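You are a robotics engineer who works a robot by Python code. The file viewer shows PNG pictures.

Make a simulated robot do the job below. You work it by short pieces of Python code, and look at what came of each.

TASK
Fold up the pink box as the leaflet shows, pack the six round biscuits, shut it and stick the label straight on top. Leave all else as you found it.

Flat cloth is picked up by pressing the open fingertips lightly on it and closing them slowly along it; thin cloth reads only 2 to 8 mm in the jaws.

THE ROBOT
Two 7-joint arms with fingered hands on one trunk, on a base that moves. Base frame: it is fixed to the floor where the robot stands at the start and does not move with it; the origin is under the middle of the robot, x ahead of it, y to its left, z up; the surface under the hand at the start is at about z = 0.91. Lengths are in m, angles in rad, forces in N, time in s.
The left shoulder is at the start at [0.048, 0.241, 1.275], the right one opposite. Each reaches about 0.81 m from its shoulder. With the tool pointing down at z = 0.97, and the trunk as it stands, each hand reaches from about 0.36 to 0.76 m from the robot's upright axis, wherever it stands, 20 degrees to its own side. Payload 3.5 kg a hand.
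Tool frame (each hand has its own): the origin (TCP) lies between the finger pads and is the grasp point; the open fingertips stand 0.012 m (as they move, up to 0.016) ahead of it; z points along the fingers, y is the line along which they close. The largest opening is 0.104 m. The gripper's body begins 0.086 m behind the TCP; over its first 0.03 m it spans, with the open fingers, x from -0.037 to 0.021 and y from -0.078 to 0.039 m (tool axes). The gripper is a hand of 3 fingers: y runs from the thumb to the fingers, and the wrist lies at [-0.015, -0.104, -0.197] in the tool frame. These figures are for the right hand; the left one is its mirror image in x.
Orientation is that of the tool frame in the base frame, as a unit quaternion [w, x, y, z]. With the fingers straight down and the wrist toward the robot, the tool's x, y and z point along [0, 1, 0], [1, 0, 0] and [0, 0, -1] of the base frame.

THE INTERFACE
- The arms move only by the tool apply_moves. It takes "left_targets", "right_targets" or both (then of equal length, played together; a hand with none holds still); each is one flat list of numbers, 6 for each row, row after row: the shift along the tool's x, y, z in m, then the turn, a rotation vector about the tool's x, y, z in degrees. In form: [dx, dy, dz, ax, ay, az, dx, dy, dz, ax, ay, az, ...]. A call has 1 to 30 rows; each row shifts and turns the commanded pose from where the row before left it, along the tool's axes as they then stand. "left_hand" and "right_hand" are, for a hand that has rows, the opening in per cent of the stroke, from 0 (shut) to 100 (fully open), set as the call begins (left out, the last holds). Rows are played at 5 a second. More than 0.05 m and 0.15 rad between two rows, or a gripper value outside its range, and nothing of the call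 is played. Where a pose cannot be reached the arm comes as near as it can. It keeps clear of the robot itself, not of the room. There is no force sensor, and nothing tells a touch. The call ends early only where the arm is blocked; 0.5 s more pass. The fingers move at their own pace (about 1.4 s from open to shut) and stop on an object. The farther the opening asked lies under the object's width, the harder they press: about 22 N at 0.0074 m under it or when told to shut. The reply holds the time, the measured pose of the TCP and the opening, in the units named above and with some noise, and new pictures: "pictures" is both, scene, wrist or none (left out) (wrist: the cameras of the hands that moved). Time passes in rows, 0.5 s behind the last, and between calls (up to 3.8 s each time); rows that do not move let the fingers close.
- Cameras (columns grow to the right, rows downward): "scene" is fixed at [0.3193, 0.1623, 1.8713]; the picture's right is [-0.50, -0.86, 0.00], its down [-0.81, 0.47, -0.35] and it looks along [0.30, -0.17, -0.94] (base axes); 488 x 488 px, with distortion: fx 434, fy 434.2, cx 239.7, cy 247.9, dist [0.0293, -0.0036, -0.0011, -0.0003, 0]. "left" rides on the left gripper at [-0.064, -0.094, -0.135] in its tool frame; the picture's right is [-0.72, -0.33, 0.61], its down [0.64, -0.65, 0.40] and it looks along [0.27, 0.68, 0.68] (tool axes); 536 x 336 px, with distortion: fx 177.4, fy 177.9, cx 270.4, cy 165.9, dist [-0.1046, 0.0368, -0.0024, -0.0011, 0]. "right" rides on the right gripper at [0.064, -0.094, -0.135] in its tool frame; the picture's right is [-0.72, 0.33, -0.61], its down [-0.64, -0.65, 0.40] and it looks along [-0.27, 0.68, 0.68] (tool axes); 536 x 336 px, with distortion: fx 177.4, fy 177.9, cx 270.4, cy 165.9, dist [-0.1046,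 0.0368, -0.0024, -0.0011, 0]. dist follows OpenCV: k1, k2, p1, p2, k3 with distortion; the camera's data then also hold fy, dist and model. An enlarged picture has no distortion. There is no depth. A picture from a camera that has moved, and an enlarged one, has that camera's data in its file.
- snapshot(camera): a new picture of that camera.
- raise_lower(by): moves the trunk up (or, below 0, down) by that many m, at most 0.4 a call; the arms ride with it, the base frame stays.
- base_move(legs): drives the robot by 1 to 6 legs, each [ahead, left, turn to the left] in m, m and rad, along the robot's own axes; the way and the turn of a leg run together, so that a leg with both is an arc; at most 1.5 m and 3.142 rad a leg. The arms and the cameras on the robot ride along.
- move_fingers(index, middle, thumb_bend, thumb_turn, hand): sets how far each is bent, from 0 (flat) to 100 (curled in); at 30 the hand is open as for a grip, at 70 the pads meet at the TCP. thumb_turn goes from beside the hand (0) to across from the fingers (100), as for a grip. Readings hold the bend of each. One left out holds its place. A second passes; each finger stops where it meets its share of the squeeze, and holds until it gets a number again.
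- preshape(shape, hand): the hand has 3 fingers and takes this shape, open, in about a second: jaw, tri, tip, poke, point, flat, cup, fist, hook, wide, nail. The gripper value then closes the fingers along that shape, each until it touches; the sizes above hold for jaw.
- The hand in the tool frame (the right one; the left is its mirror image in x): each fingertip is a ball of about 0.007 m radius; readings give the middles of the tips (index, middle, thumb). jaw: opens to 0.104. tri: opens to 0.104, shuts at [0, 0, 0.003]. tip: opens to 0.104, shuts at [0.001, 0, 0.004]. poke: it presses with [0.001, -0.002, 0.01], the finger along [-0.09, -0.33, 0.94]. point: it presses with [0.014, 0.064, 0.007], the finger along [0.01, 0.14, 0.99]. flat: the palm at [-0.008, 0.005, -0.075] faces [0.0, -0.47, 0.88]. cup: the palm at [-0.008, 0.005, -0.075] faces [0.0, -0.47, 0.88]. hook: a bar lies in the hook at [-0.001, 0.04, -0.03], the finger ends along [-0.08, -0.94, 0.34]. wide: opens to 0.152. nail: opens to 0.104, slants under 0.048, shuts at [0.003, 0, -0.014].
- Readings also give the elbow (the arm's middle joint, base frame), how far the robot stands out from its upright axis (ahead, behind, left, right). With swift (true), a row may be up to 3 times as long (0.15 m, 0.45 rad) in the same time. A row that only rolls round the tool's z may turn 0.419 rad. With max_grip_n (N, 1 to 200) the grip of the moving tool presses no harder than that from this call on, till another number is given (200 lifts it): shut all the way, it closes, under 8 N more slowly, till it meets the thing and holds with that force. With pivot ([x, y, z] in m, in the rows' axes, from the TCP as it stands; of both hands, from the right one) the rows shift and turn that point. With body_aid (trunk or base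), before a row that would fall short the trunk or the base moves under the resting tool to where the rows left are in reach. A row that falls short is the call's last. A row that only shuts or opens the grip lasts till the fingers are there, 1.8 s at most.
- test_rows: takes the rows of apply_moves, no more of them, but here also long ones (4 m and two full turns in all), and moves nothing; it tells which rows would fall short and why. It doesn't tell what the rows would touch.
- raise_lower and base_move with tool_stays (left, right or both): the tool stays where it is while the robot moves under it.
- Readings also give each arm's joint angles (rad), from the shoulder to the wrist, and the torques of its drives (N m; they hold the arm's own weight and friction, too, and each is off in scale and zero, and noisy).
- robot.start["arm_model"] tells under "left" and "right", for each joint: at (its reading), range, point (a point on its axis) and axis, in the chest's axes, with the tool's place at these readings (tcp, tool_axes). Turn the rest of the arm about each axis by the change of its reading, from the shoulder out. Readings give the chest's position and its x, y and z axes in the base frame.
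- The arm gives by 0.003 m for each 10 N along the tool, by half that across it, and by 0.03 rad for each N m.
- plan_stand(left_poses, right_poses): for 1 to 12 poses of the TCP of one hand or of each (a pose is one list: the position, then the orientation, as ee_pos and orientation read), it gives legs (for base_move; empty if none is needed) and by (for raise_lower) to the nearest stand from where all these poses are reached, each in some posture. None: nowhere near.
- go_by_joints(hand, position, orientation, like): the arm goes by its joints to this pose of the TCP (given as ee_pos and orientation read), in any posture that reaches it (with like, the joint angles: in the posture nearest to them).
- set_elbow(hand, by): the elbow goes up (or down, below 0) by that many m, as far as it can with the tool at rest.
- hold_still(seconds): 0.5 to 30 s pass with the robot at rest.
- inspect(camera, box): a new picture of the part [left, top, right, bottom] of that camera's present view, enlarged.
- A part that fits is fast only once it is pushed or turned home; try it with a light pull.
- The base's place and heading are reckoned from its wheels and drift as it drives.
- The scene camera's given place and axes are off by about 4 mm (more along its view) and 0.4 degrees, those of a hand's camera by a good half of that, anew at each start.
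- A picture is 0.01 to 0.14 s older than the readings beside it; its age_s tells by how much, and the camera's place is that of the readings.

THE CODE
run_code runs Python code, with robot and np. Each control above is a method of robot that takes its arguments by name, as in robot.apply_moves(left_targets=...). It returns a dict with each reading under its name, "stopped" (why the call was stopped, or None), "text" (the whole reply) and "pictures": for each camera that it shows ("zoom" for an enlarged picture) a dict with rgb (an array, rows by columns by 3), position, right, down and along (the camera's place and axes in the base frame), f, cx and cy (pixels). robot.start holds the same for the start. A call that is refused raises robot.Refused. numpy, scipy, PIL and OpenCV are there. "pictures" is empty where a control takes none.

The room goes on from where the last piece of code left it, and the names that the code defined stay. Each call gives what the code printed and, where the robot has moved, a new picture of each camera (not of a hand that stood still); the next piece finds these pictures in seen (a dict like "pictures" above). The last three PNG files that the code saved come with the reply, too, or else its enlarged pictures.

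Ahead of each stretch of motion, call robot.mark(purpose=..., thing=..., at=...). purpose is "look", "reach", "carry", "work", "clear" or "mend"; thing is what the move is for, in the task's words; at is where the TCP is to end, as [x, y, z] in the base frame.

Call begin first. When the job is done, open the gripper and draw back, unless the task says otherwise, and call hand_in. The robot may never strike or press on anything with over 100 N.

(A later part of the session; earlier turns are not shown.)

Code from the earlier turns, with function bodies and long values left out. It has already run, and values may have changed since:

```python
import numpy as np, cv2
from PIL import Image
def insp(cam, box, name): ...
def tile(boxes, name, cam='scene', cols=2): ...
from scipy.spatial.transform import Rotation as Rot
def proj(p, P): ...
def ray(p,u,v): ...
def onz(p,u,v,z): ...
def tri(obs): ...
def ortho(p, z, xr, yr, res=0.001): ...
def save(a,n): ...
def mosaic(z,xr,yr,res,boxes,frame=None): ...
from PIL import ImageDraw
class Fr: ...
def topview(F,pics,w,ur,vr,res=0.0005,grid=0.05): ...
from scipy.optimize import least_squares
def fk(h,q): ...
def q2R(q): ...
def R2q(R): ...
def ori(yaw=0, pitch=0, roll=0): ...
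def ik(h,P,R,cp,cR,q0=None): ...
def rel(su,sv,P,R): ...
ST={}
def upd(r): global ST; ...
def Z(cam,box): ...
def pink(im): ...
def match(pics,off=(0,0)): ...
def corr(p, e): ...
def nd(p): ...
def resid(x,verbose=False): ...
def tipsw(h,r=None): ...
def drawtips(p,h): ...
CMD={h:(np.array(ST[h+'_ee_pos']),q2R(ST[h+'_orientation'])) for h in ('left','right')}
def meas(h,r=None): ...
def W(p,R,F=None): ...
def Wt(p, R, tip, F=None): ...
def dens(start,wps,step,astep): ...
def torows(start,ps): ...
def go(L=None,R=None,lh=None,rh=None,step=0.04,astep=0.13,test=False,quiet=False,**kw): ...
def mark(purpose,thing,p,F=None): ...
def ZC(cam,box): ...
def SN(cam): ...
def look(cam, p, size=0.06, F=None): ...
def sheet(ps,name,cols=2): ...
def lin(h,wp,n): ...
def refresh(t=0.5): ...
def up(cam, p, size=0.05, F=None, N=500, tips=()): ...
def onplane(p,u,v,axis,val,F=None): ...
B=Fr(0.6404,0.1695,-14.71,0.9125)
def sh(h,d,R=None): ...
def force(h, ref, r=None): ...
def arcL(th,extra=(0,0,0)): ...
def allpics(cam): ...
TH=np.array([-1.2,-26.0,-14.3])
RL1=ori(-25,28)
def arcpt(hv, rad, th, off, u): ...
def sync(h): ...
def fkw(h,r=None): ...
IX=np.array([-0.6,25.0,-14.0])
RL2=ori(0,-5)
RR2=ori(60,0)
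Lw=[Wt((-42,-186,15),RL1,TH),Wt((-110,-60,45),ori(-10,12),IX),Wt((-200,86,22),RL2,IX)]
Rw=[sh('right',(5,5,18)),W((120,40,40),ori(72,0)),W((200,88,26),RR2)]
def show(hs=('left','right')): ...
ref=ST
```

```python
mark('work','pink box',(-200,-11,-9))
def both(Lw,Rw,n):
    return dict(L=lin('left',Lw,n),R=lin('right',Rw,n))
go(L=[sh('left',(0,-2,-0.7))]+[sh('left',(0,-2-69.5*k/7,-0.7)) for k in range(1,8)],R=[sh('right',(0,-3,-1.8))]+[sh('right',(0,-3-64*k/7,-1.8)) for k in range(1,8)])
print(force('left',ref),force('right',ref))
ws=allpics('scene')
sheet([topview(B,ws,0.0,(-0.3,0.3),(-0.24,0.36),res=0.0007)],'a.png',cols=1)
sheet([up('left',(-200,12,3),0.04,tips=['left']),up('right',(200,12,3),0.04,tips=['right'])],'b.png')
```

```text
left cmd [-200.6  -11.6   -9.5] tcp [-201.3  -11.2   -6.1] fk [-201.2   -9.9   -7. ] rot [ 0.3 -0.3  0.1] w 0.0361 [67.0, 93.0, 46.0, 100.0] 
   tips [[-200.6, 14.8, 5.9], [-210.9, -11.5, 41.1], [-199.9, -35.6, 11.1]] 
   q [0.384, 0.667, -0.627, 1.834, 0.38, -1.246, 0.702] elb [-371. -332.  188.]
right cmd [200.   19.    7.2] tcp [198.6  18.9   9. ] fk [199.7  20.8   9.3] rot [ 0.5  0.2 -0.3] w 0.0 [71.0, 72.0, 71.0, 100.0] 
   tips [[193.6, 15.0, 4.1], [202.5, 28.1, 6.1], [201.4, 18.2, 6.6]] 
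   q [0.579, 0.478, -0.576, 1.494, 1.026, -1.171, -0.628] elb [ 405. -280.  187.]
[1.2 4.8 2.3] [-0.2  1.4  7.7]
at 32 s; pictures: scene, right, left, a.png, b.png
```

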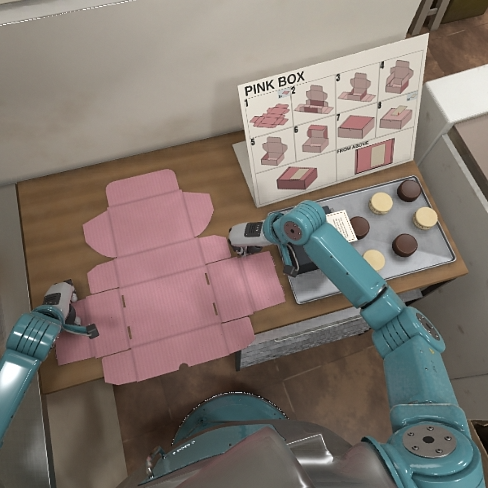

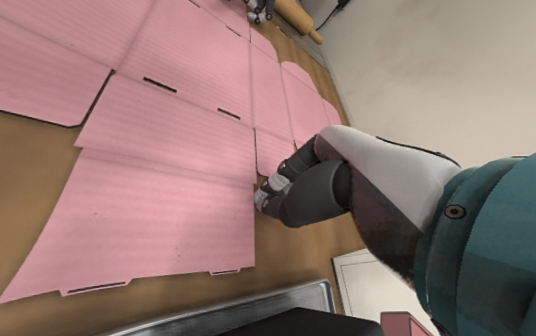

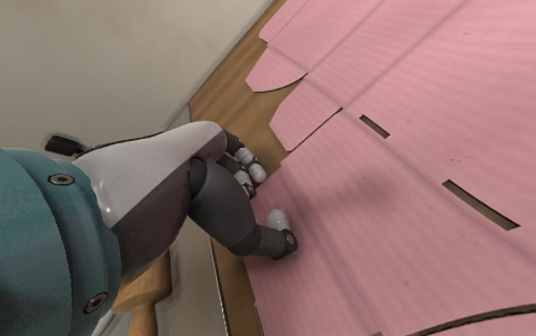

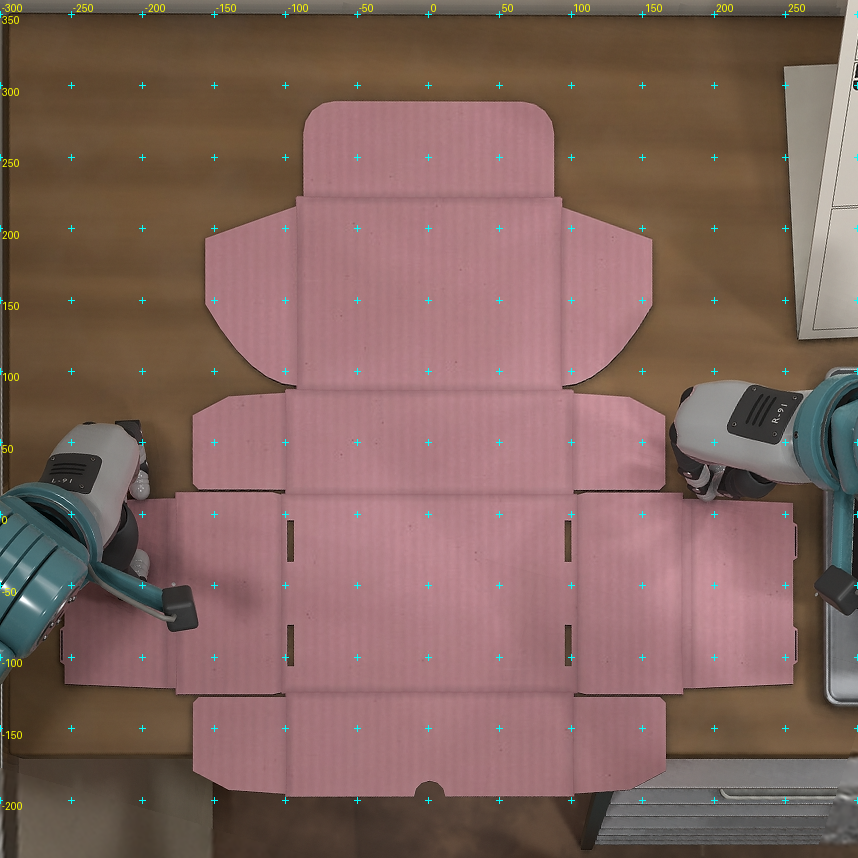

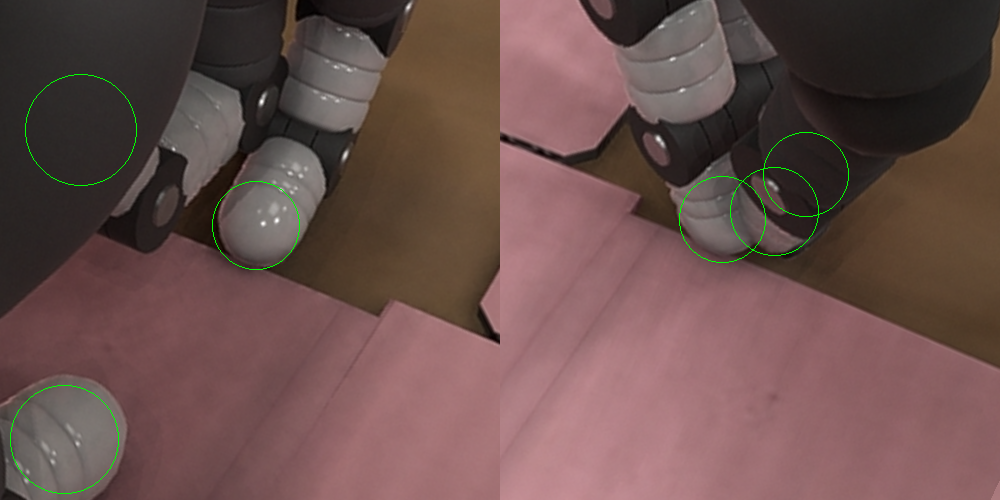

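```python
mark('reach','pink box back wall',(40,52,10))
RR3=ori(88,0)
Lw=[sh('left',(0,5,4)),sh('left',(8,-10,35)),Wt((-110,-160,45),ori(-15,14),TH),Wt((-50,-214,16),RL1,TH),Wt((-46,-214,-12),RL1,TH)+(0.02,),Wt((-42,-182,-12.5),RL1,TH)+(0.015,)]
Rw=[sh('right',(0,4,4)),sh('right',(-10,8,28)),W((50,52,32),RR3),W((40,52,18),RR3),W((40,52,9),RR3)+(0.004,)]
go(L=Lw,R=Rw)
tl=B.b(tipsw('left'))*1000
sheet([up('left',tl[2]+[10,0,10],0.05,tips=['left']),up('right',(40,52,5),0.06,tips=['right'])],'b.png')
```

```text
left cmd [ -30.5 -154.6  -12.9] tcp [ -30.6 -154.8  -13.2] fk [ -29.6 -153.7  -12.8] rot [ 0.   0.2 -0.1] w 0.0368 [66.0, 93.0, 46.0, 100.0] 
   tips [[-21.9, -140.7, 11.4], [-49.9, -174.3, 26.5], [-42.0, -182.5, -12.0]] 
   q [-0.178, 0.581, -0.852, 2.126, -0.689, -0.654, 1.002] elb [-345. -475.  150.]
right cmd [40. 52.  9.] tcp [39.2 51.9 12.1] fk [38.8 53.6 12.5] rot [-0.   0.2 -0.1] w 0.0 [71.0, 72.0, 71.0, 100.0] 
   tips [[38.2, 46.4, 8.8], [38.3, 61.8, 9.1], [41.9, 52.6, 9.7]] 
   q [0.955, 0.0, -0.752, 0.782, 1.152, -1.229, -1.154] elb [ 261. -186.  244.]
at 36 s; pictures: scene, right, left, b.png
```

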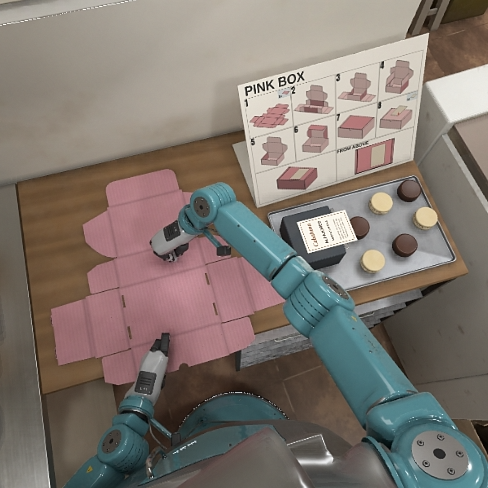

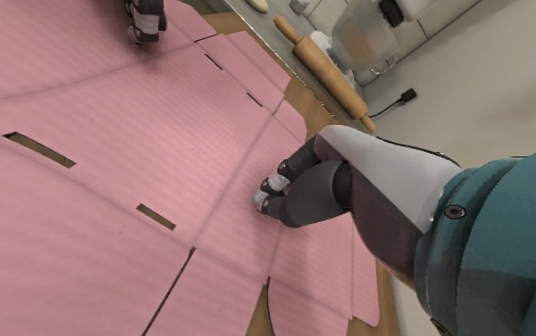

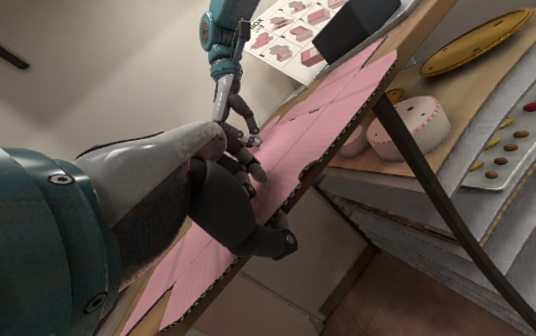

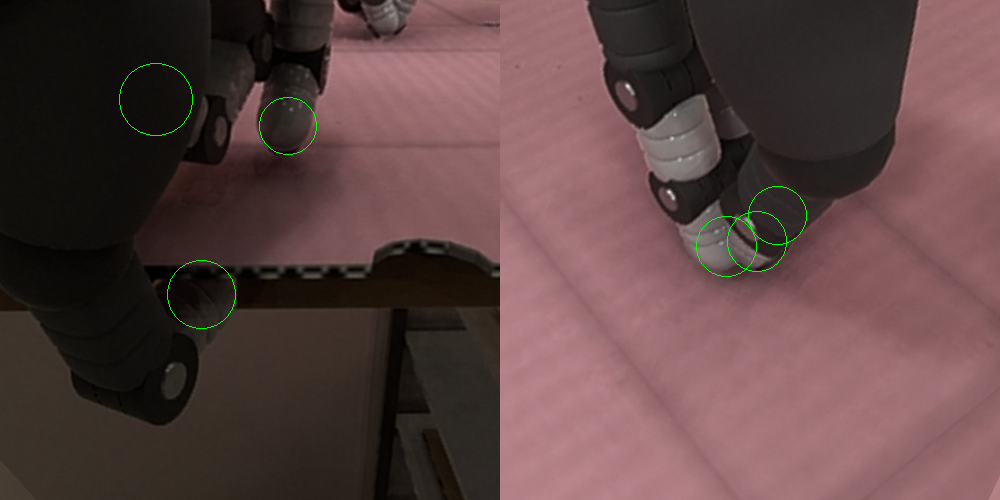

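```python
mark('work','pink box back wall',(-35,-130,105))
HB=14.5
def Lz(t,rad=196): return Wt(arcpt(HB,rad,t,8,-42),ori(-25+t*0.2,28-t*0.3),TH)
go(L=[Lz(t) for t in (3,8,15,22,29,35)])
sheet([up('right',(0,-80,50),0.16),up('scene',(0,-20,30),0.28)],'b.png')
```

```text
left cmd [ -34.1 -122.6   98. ] tcp [ -32.2 -122.6   96. ] fk [ -33.2 -120.9   97.3] rot [-0.1 -0.2 -0.1] w 0.0369 [66.0, 93.0, 45.0, 100.0] 
   tips [[-24.1, -103.5, 117.2], [-46.9, -136.8, 139.6], [-40.3, -151.8, 102.2]] 
   q [0.138, 0.485, -0.841, 2.449, -0.197, -1.361, 0.696] elb [-320. -390.  139.]
at 37 s; pictures: scene, left, b.png
```

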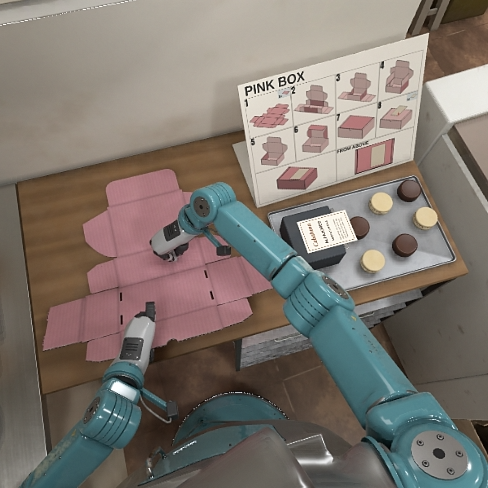

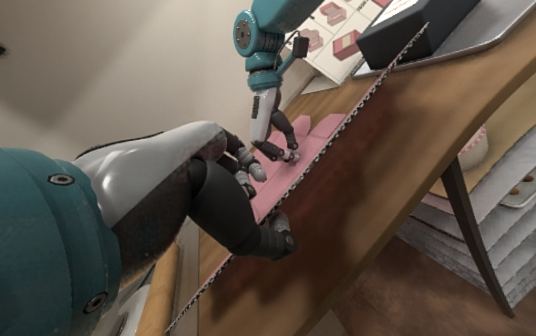

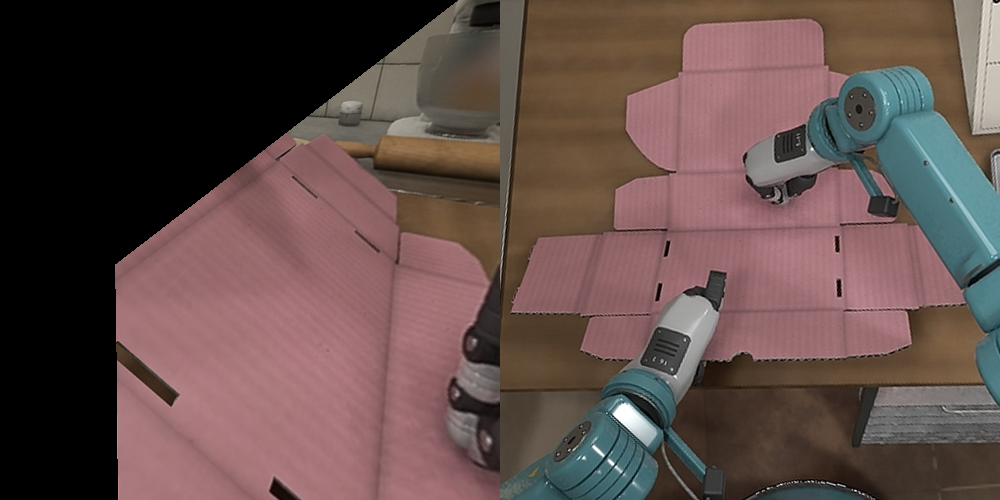

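```python
def rot_about(p,ax,deg):
    M=np.eye(4); R=Rot.from_rotvec(np.array(ax,float)*np.radians(deg)).as_matrix(); M[:3,:3]=R; M[:3,3]=np.array(p,float)-R@np.array(p,float); return M
def mir(P): return [(-a,b) for a,b in P]
_fe=[(100.5,-72.5),(161,-72.5),(165,-76.5),(165,-124),(140,-137.5),(100.5,-140)]
_be=[(a,-b) for a,b in _fe]
_lf=[(92.5,145),(105,147),(120,155),(138,172),(156,202),(156,247),(92.5,270)]
_so=[(103,-70.5),(177,-70.5),(177,70.5),(103,70.5)]; _ss=[(177,-66.5),(183.5,-66.5),(183.5,66.5),(177,66.5)]
_si=[(183.5,-66),(254,-63),(254,-49),(257,-48),(257,-25),(254,-24),(254,24),(257,25),(257,48),(254,49),(254,63),(183.5,66)]
PAN={'base':(None,None,None,[(-103,-69.5),(103,-69.5),(103,69.5),(-103,69.5)]),
'f':('base',(0,-69.5),(-1,0,0),[(-100.5,-69.5),(100.5,-69.5),(100.5,-142),(11,-142),(0,-131),(-11,-142),(-100.5,-142)]),
'b':('base',(0,69.5),(1,0,0),[(-100.5,69.5),(100.5,69.5),(100.5,142),(-100.5,142)]),
'lid':('b',(0,142),(1,0,0),[(-92.5,142),(92.5,142),(92.5,277),(-92.5,277)]),
'tuck':('lid',(0,277),(1,0,0),[(-87.5,277),(87.5,277),(87.5,322),(81,337),(66,343),(-66,343),(-81,337),(-87.5,322)]),
'fr':('f',(100.5,0),(0,-1,0),_fe),'fl':('f',(-100.5,0),(0,1,0),mir(_fe)),'br':('b',(100.5,0),(0,-1,0),_be),'bl':('b',(-100.5,0),(0,1,0),mir(_be)),
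'lr':('lid',(92.5,0),(0,-1,0),_lf),'ll':('lid',(-92.5,0),(0,1,0),mir(_lf)),
'r1':('base',(103,0),(0,-1,0),_so),'r2':('r1',(177,0),(0,-1,0),_ss),'r3':('r2',(183.5,0),(0,-1,0),_si),
'l1':('base',(-103,0),(0,1,0),mir(_so)),'l2':('l1',(-177,0),(0,1,0),mir(_ss)),'l3':('l2',(-183.5,0),(0,1,0),mir(_si))}
HW=-1.0  # mid-plane of the card lying on the table (mm)
def frames(S):
    M=np.eye(4); M[:3,3]=[S.get('u',0),S.get('v',0),HW+S.get('w',0)]
    M=M@rot_about((0,0,0),(0,0,1),S.get('yaw',0))@rot_about((0,69.5,0),(-1,0,0),S.get('tilt',0))@rot_about((0,0,0),(0,1,0),S.get('roll',0))
    Fm={'base':M}
    for k,(par,p,ax,_) in PAN.items():
        if par: Fm[k]=Fm[par]@rot_about(p+(0,),ax,S.get(k,0))
    return Fm
def ppt(S,k,a,b,n=0): return (frames(S)[k]@np.array([a,b,n,1.]))[:3]
def overlay(p,S,n=1.2,keys=None):
    I=Image.fromarray(p['rgb']); d=ImageDraw.Draw(I); Fm=frames(S)
    for k,(_,_,_,poly) in PAN.items():
        if keys and k not in keys: continue
        P=np.array([(Fm[k]@np.array([a,b,n,1.]))[:3] for a,b in poly+poly[:1]])
        P=np.concatenate([np.linspace(P[i],P[i+1],6) for i in range(len(P)-1)])
        uv=proj(p,B.w(P/1000))
        for i in range(len(uv)-1):
            if np.abs(uv[i:i+2]).max()<3000: d.line([*uv[i],*uv[i+1]],fill=(0,255,120),width=1)
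    return np.array(I)
def fit(S,free,obs,n=1.2):
    # obs: (picture, px, py, panel, a, b)
    def f(x):
        s=dict(S); s.update(zip(free,x))
        return np.concatenate([(proj(p,B.w(ppt(s,k,a,b,n)/1000))[0]-[u,v])*np.linalg.norm(B.w(ppt(s,k,a,b,n)/1000)-p['position'])*1000/p['f'] for p,u,v,k,a,b in obs]+[0.002*(x-x0)])
    x0=np.array([S.get(k,0.) for k in free],float); s=least_squares(f,x0); o=dict(S); o.update({k:round(float(v),1) for k,v in zip(free,s.x)})
    print('rms mm',round(float(np.sqrt(np.mean(s.fun[:-len(free)]**2))),2),o); return o
S=dict(u=0.5,v=-55,tilt=33,b=33,f=5)
ps_=up('scene',(0,-20,30),0.28,N=900); pr_=SN('right'); pl_=SN('left')
save(overlay(ps_,S),'a.png'); sheet([overlay(pr_,S),overlay(pl_,S)],'b.png')
```

```text
at 37 s; pictures: a.png, b.png
```

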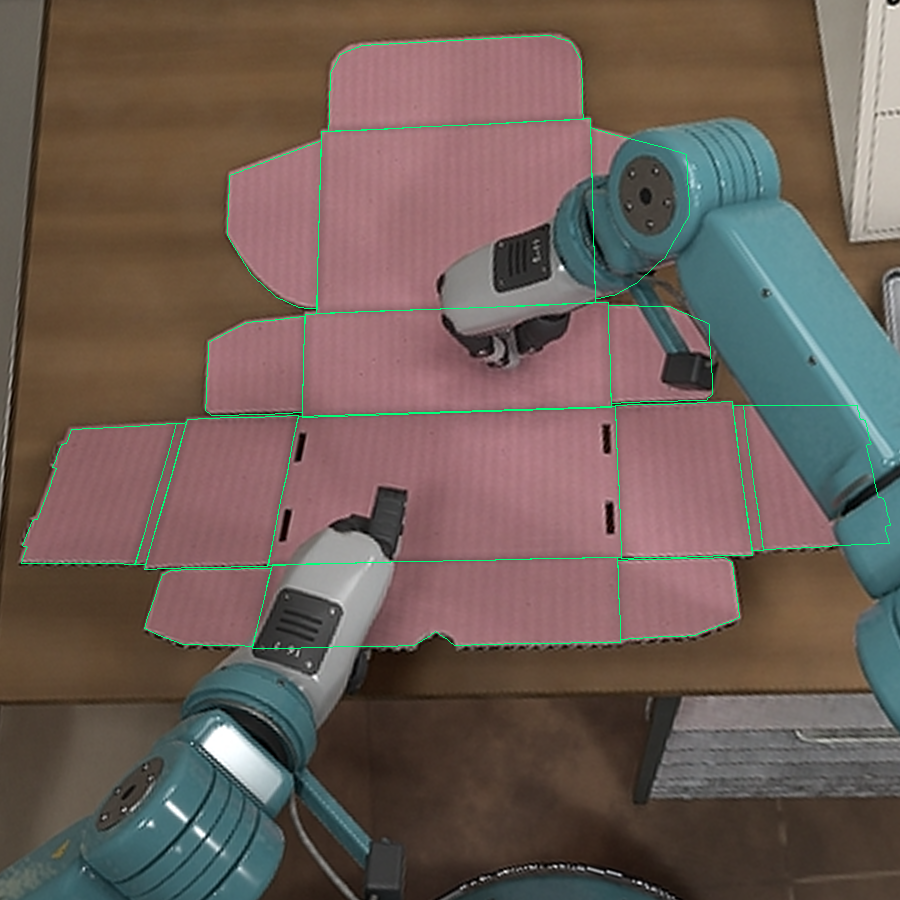

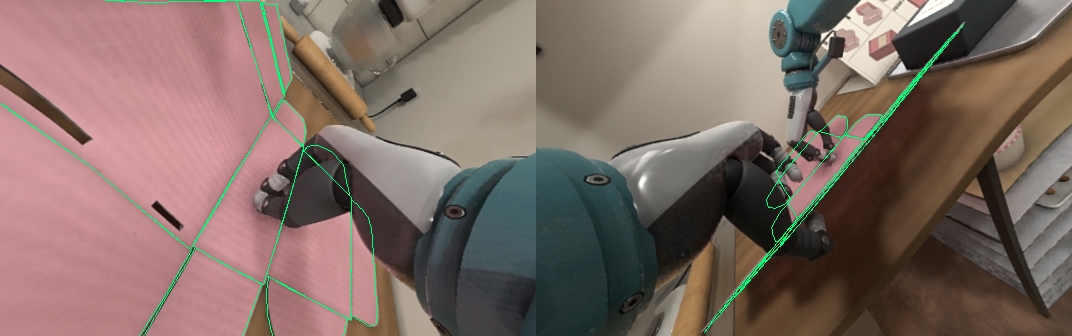

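```python
go(L=[Lz(t) for t in (42,49,56,62)])
p1=up('scene',(0,-20,30),0.28,N=600)
go(L=[Lz(t) for t in (54,46,38,30,24)])
p2=up('scene',(0,-20,30),0.28,N=600)
sheet([overlay(p1,dict(u=0.5,v=-55,tilt=60,b=60,f=5)),p2],'a.png')
```

```text
left cmd [-37.1 -57.  157.4] tcp [-37.7 -55.5 155.8] fk [-37.3 -54.  156. ] rot [-0.1 -0.1 -0.1] w 0.0365 [66.0, 93.0, 47.0, 100.0] 
   tips [[-30.9, -33.0, 173.8], [-49.6, -64.9, 201.6], [-41.4, -82.8, 166.4]] 
   q [0.471, 0.278, -0.679, 2.306, 0.086, -1.738, 0.593] elb [-265. -293.  154.]
left cmd [ -33.  -139.8   66.3] tcp [ -32.  -140.4   66.3] fk [ -32.2 -137.8   67.3] rot [-0.  -0.2 -0.1] w 0.0365 [66.0, 93.0, 47.0, 100.0] 
   tips [[-23.6, -122.8, 88.7], [-48.1, -156.5, 108.8], [-39.7, -168.5, 71.2]] 
   q [0.01, 0.552, -0.871, 2.407, -0.333, -1.147, 0.756] elb [-342. -426.  142.]
at 41 s; pictures: scene, left, a.png
```

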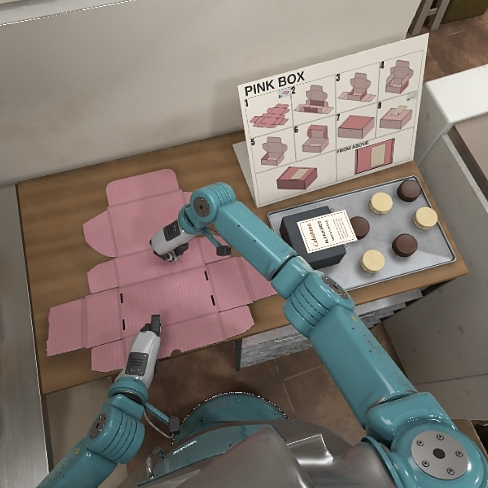

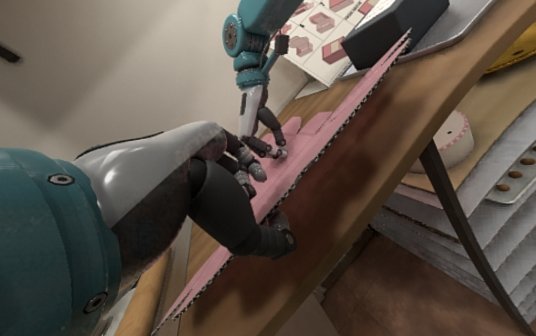

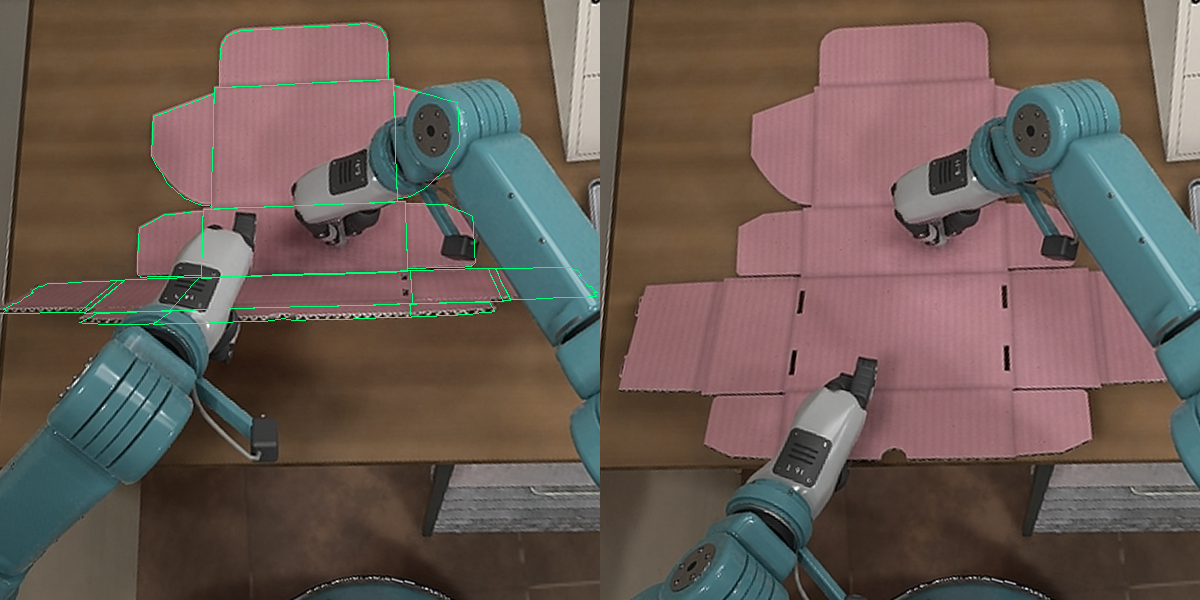

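```python
go(L=[Lz(t) for t in (18,12)])
tl=B.b(tipsw('left'))*1000
p1=up('left',tl[2]+[10,0,10],0.05,tips=['left']); p2=up('scene',(0,-20,30),0.28,N=600)
sheet([p1,overlay(p2,dict(u=0.5,v=-55,tilt=12,b=12,f=2))],'a.png')
```

```text
left cmd [ -31.7 -151.1   28.6] tcp [ -31.1 -149.6   27. ] fk [ -31.5 -148.9   27.1] rot [0.3 0.2 0.1] w 0.0366 [66.0, 93.0, 47.0, 100.0] 
   tips [[-22.5, -133.8, 50.6], [-48.6, -167.7, 68.1], [-40.0, -177.6, 30.0]] 
   q [-0.087, 0.599, -0.892, 2.286, -0.506, -0.902, 0.874] elb [-353. -450.  152.]
at 42 s; pictures: scene, left, a.png
```

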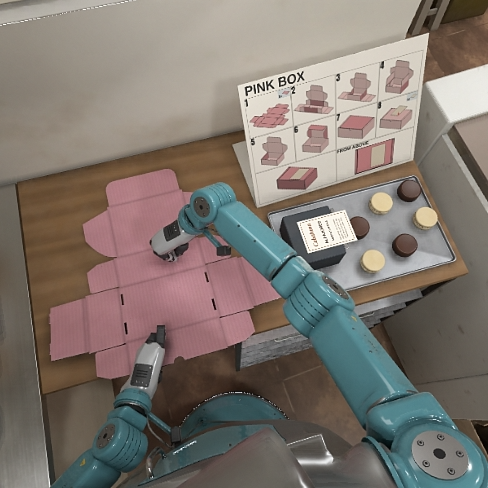

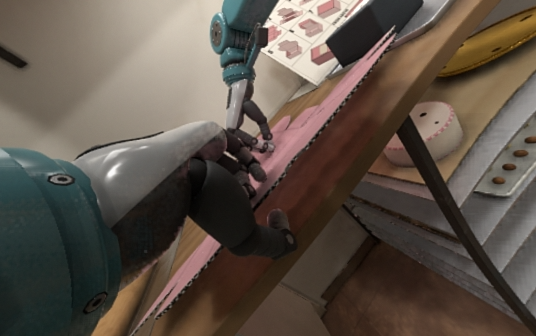

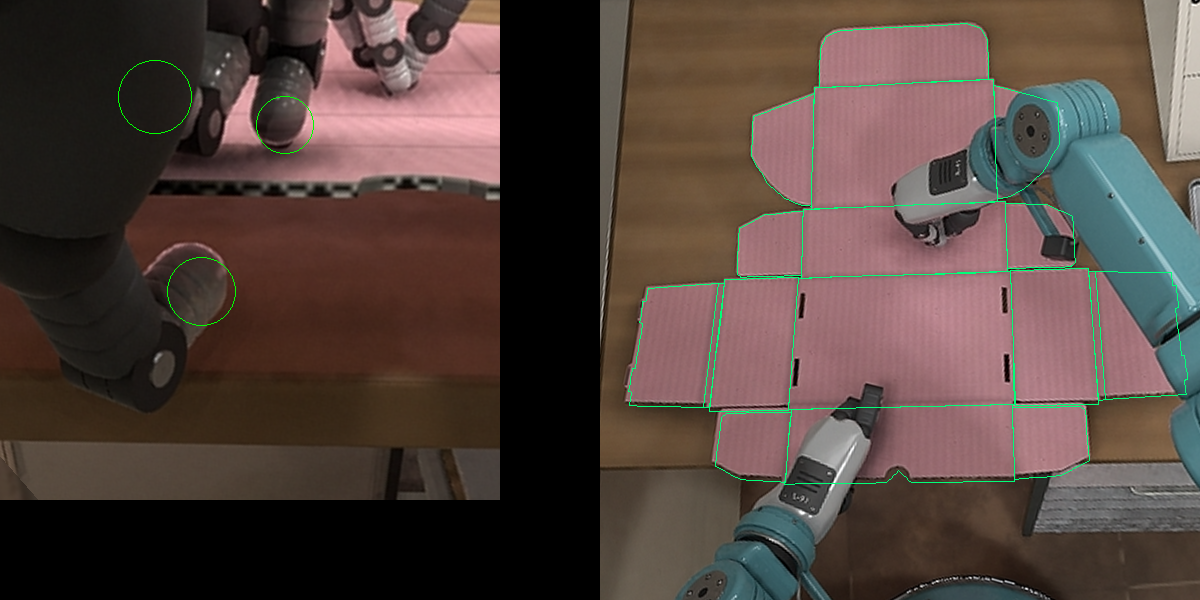

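```python
mark('reach','pink box base panel',(58,-25,10))
go(R=[W((42,46,30),RR3),W((50,5,38),RR3),W((58,-25,32),RR3),W((58,-25,18),RR3)+(0.008,),W((58,-25,9),RR3)+(0.004,)],
   L=[Lz(12),Lz(9),Lz(6),Lz(3),Wt((-42,-182,-10.5),RL1,TH)])
p2=up('scene',(0,-20,30),0.28,N=700); p1=up('left',(0,0,30),0.2,N=700)
S=dict(u=0.5,v=-55,b=18)
sheet([overlay(p2,S),overlay(p1,S)],'a.png')
```

```text
left cmd [ -30.5 -154.6  -10.9] tcp [ -30.5 -154.3  -11.3] fk [ -29.9 -154.6  -12.5] rot [-0.2 -0.2  0.3] w 0.0366 [66.0, 93.0, 47.0, 100.0] 
   tips [[-22.1, -140.0, 13.3], [-50.0, -173.7, 28.3], [-40.5, -182.1, -10.0]] 
   q [-0.178, 0.583, -0.852, 2.129, -0.688, -0.658, 1.009] elb [-348. -476.  152.]
right cmd [ 58. -25.   9.] tcp [ 56.2 -26.8  12. ] fk [ 57.  -25.   11.4] rot [ 0.1  0.2 -0.1] w 0.0 [71.0, 72.0, 72.0, 100.0] 
   tips [[55.3, -33.1, 9.4], [55.3, -16.9, 9.0], [58.6, -24.3, 10.8]] 
   q [0.705, 0.215, -0.778, 1.374, 1.077, -1.295, -0.878] elb [ 325. -237.  190.]
at 44 s; pictures: scene, right, left, a.png
```

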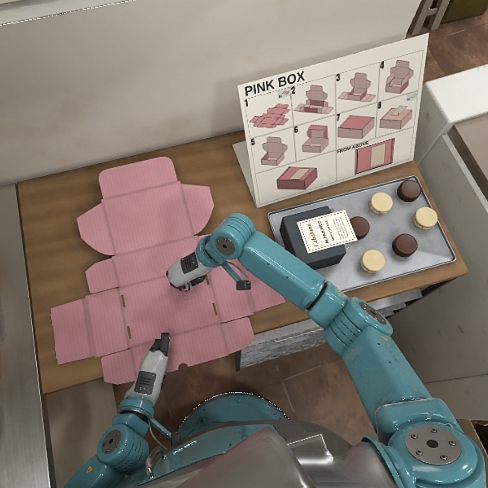

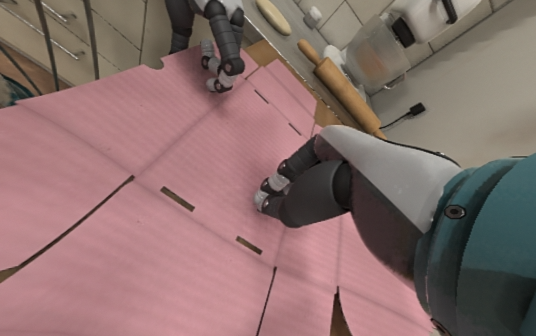

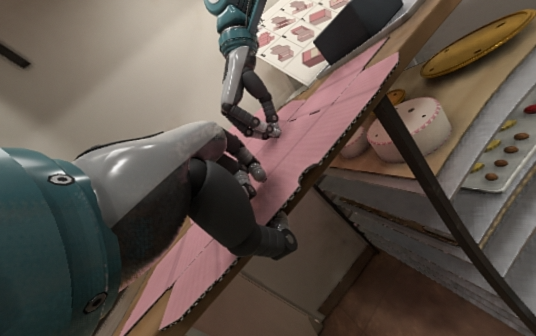

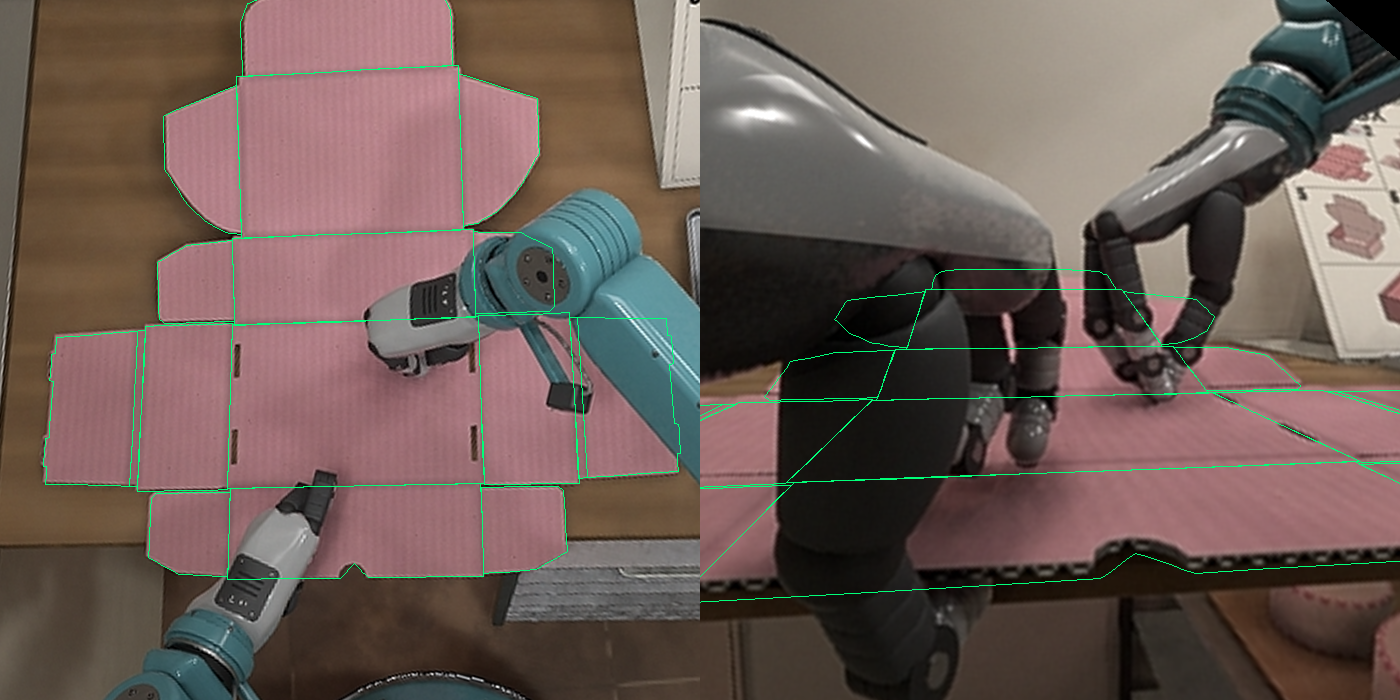

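```python
mark('work','pink box front wall',(-40,-65,35))
HF=-124.5
def Lf(t,rad=57): return Wt(arcpt(HF,rad,t,8.5,-42),ori(-25+min(t,100)*0.13,28-min(t,130)*0.18),TH)
go(L=[Lf(t) for t in (10,25,40,55,70,85,100,113,126,138)])
p1=up('right',(0,-100,35),0.11,N=600); p3=up('scene',(0,-90,30),0.2,N=600)
go(L=[Lf(t) for t in (125,110,95,80)])
p2=up('right',(0,-100,35),0.11,N=600); p4=up('scene',(0,-90,30),0.2,N=600)
sheet([overlay(p1,dict(S,f=138)),overlay(p2,dict(S,f=90)),overlay(p3,dict(S,f=138)),overlay(p4,dict(S,f=90))],'a.png')
```

```text
left cmd [-37.5 -61.1  30.3] tcp [-37.8 -62.9  31.3] fk [-37.7 -62.2  31.4] rot [-0.  -0.2 -0.1] w 0.0372 [66.0, 93.0, 47.0, 100.0] 
   tips [[-30.8, -39.0, 47.4], [-48.7, -68.8, 77.9], [-42.7, -89.7, 45.0]] 
   q [0.279, 0.34, -0.754, 2.073, -0.012, -1.398, 0.653] elb [-279. -350.  134.]
left cmd [ -35.9 -114.8   44.9] tcp [ -36.2 -114.1   43.8] fk [ -38.  -113.5   46.4] rot [ 0.   0.  -0.1] w 0.0367 [66.0, 93.0, 48.0, 100.0] 
   tips [[-28.9, -93.2, 63.5], [-49.1, -126.4, 88.6], [-41.5, -140.8, 52.6]] 
   q [0.098, 0.454, -0.836, 2.292, -0.234, -1.288, 0.738] elb [-315. -402.  134.]
at 47 s; pictures: scene, left, a.png
```

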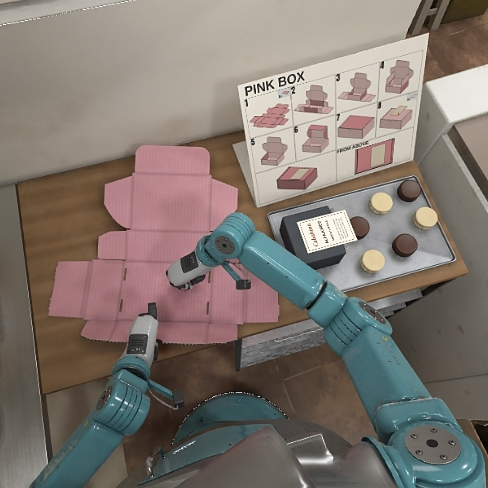

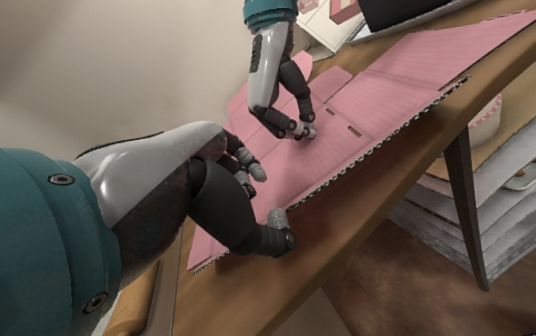

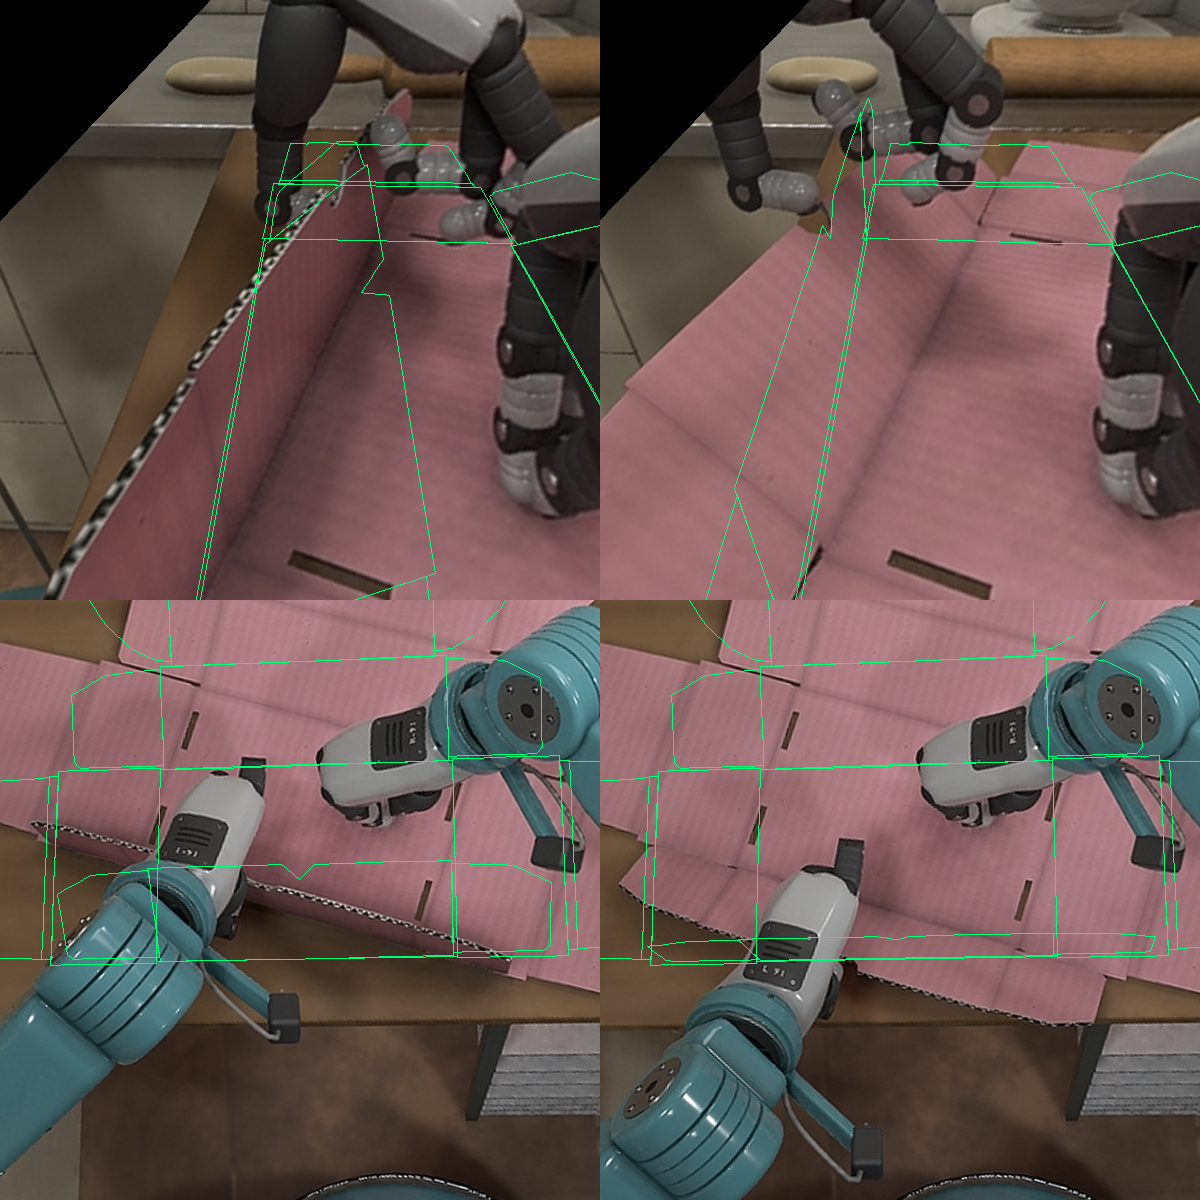

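```python
ps_=up('scene',(10,20,20),0.32,N=1000); save(ps_['rgb'],'a.png')
pl_=up('left',(60,-90,20),0.16,N=700); pr_=up('right',(-20,-60,20),0.16,N=700); sheet([pl_,pr_],'b.png')
```

```text
at 47 s; pictures: a.png, b.png
```

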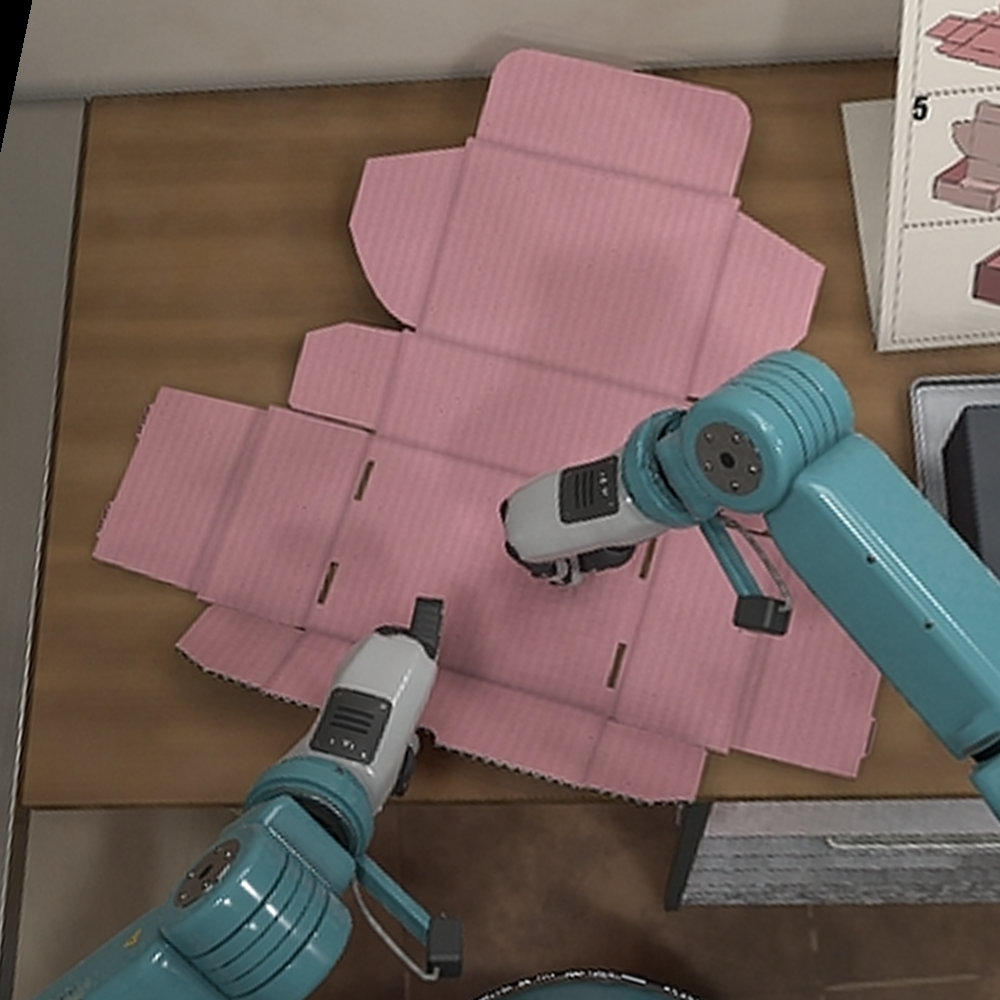

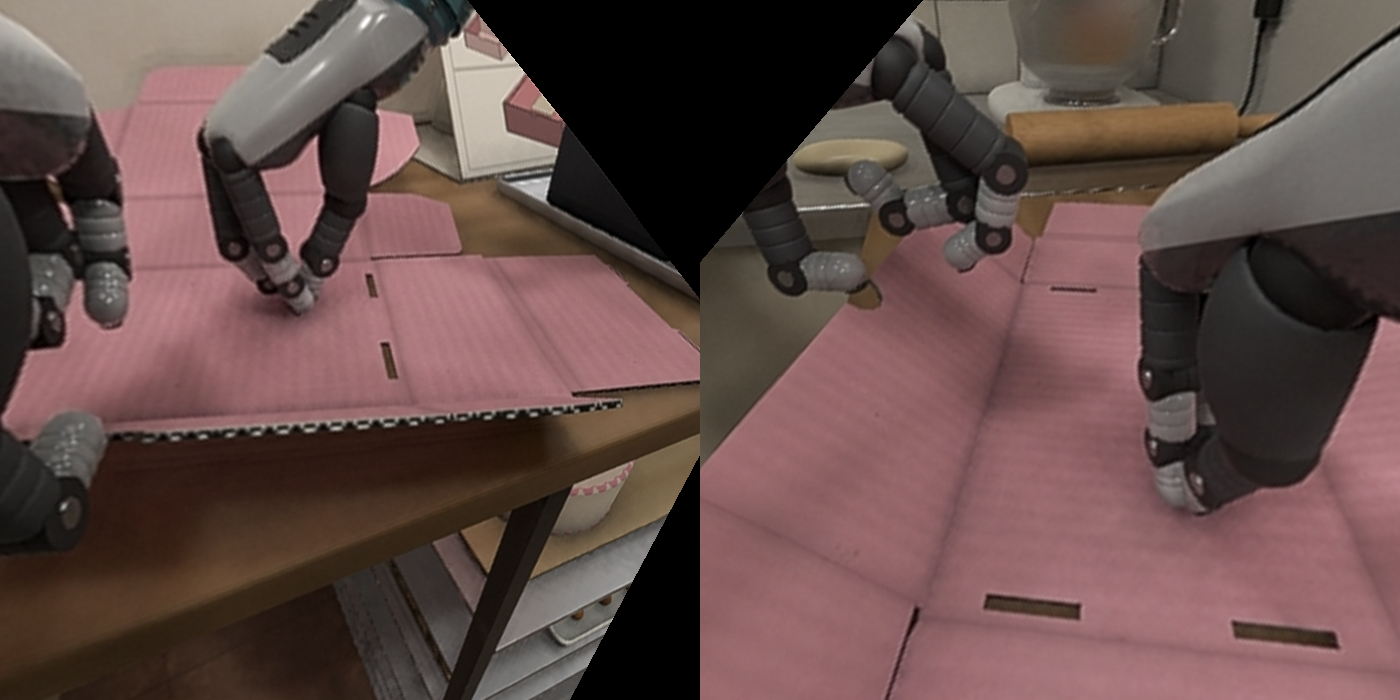

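```python
S=fit(dict(S,yaw=-16,f=45),['u','v','yaw','f','b','lid','tuck'],[(ps_,364,480,'base',-97,36.5),(ps_,327,583,'base',-97,-36.5),(ps_,617,665,'base',97,-36.5),(ps_,162,387,'l3',-254,63),(ps_,93,555,'l3',-254,-63),(ps_,857,777,'r3',254,-63),
 (ps_,177,647,'fl',-165,-124),(ps_,697,797,'fr',165,-124),(ps_,367,159,'ll',-156,247),(ps_,826,267,'lr',156,247),(ps_,468,138,'lid',-92.5,277),(ps_,739,199,'lid',92.5,277),(ps_,305,334,'bl',-165,124),(ps_,527,47,'tuck',-66,343),(pl_,621,401,'fr',165,-124),(pl_,390,361,'base',97,-36.5),(pr_,332,607,'base',97,-36.5)])
fit(dict(S,f=95),['f'],[(p3,33,224,'fl',-165,-124),(p3,510,361,'fr',165,-124),(p1,407,92,'fl',-165,-124)],n=0)
sheet([overlay(ps_,S)],'a.png',cols=1)
```

```text
rms mm 0.98 {'u': 0.6, 'v': -21.0, 'b': 22.4, 'yaw': -17.4, 'f': 43.7, 'lid': -7.7, 'tuck': 14.3}
rms mm 3.62 {'u': 0.6, 'v': -21.0, 'b': 22.4, 'yaw': -17.4, 'f': 87.8, 'lid': -7.7, 'tuck': 14.3}
at 47 s; pictures: a.png
```

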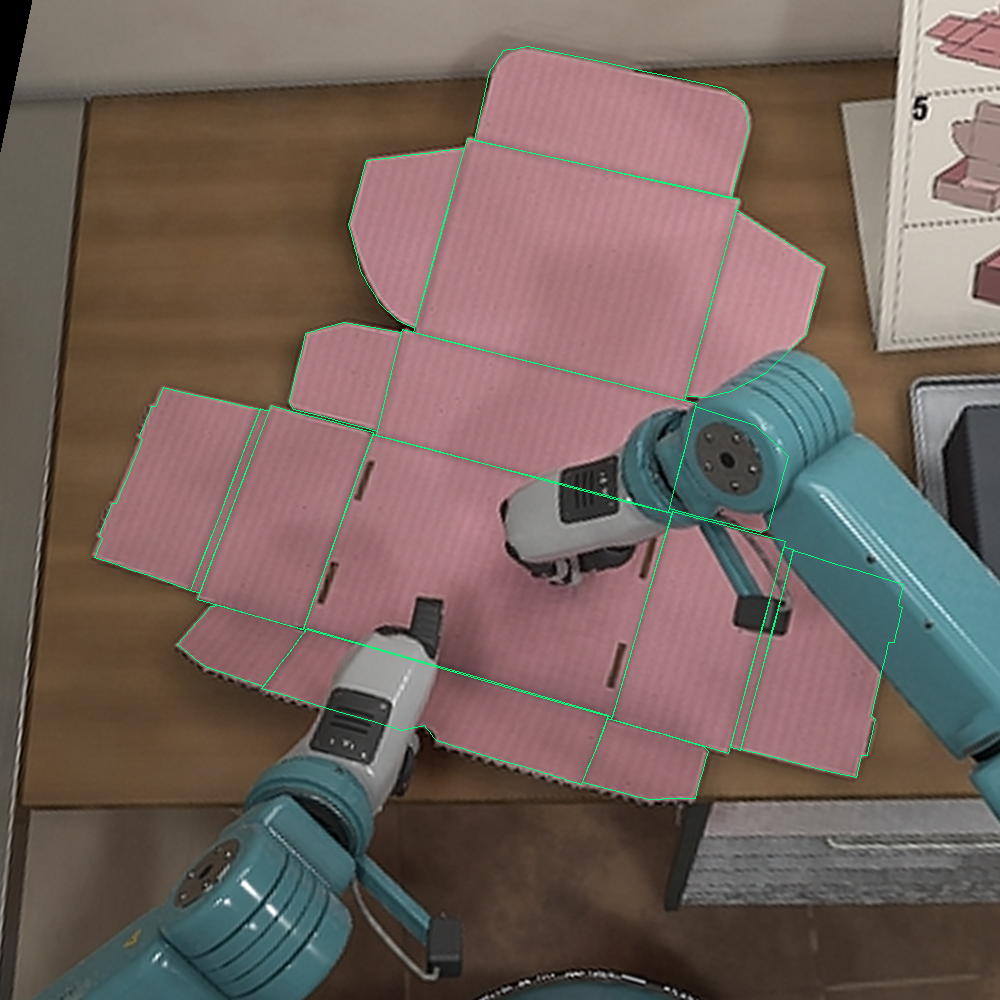

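```python
def toolplane(p,u,v,h,xv=0.0):
    P,R=meas(h); o,d=ray(p,u,v); o=R.T@(o-P); d=R.T@d
    return np.round((o+d*(xv/1000-o[0])/d[0])*1000)
ph=up('left',(85,-26,90),0.12,N=900); 
I=Image.fromarray(ph['rgb']); d=ImageDraw.Draw(I); P,R=meas('right')
for y in range(-140,61,20):
    for z in range(-220,21,20):
        u,v=proj(ph,P+R@np.array([0.005,y/1000,z/1000]))[0]; d.ellipse([u-2,v-2,u+2,v+2],fill=(0,255,255))
        if y%40==0 and z%40==0: d.text((u+3,v),'%d,%d'%(y,z),fill=(255,255,0))
I.save('a.png')
pt=up('scene',(100,-26,90),0.13,N=800)
I=Image.fromarray(pt['rgb']); d=ImageDraw.Draw(I)
for c,col in (((64,-94,-135),(255,0,0)),((-15,-104,-197),(255,255,0)),((24,0,-100),(0,255,0)),((-28,0,-100),(0,255,0))):
    u,v=proj(pt,P+R@np.array(c)/1000)[0]; d.ellipse([u-4,v-4,u+4,v+4],fill=col)
I.save('b.png')
```

```text
at 47 s; pictures: a.png, b.png
```

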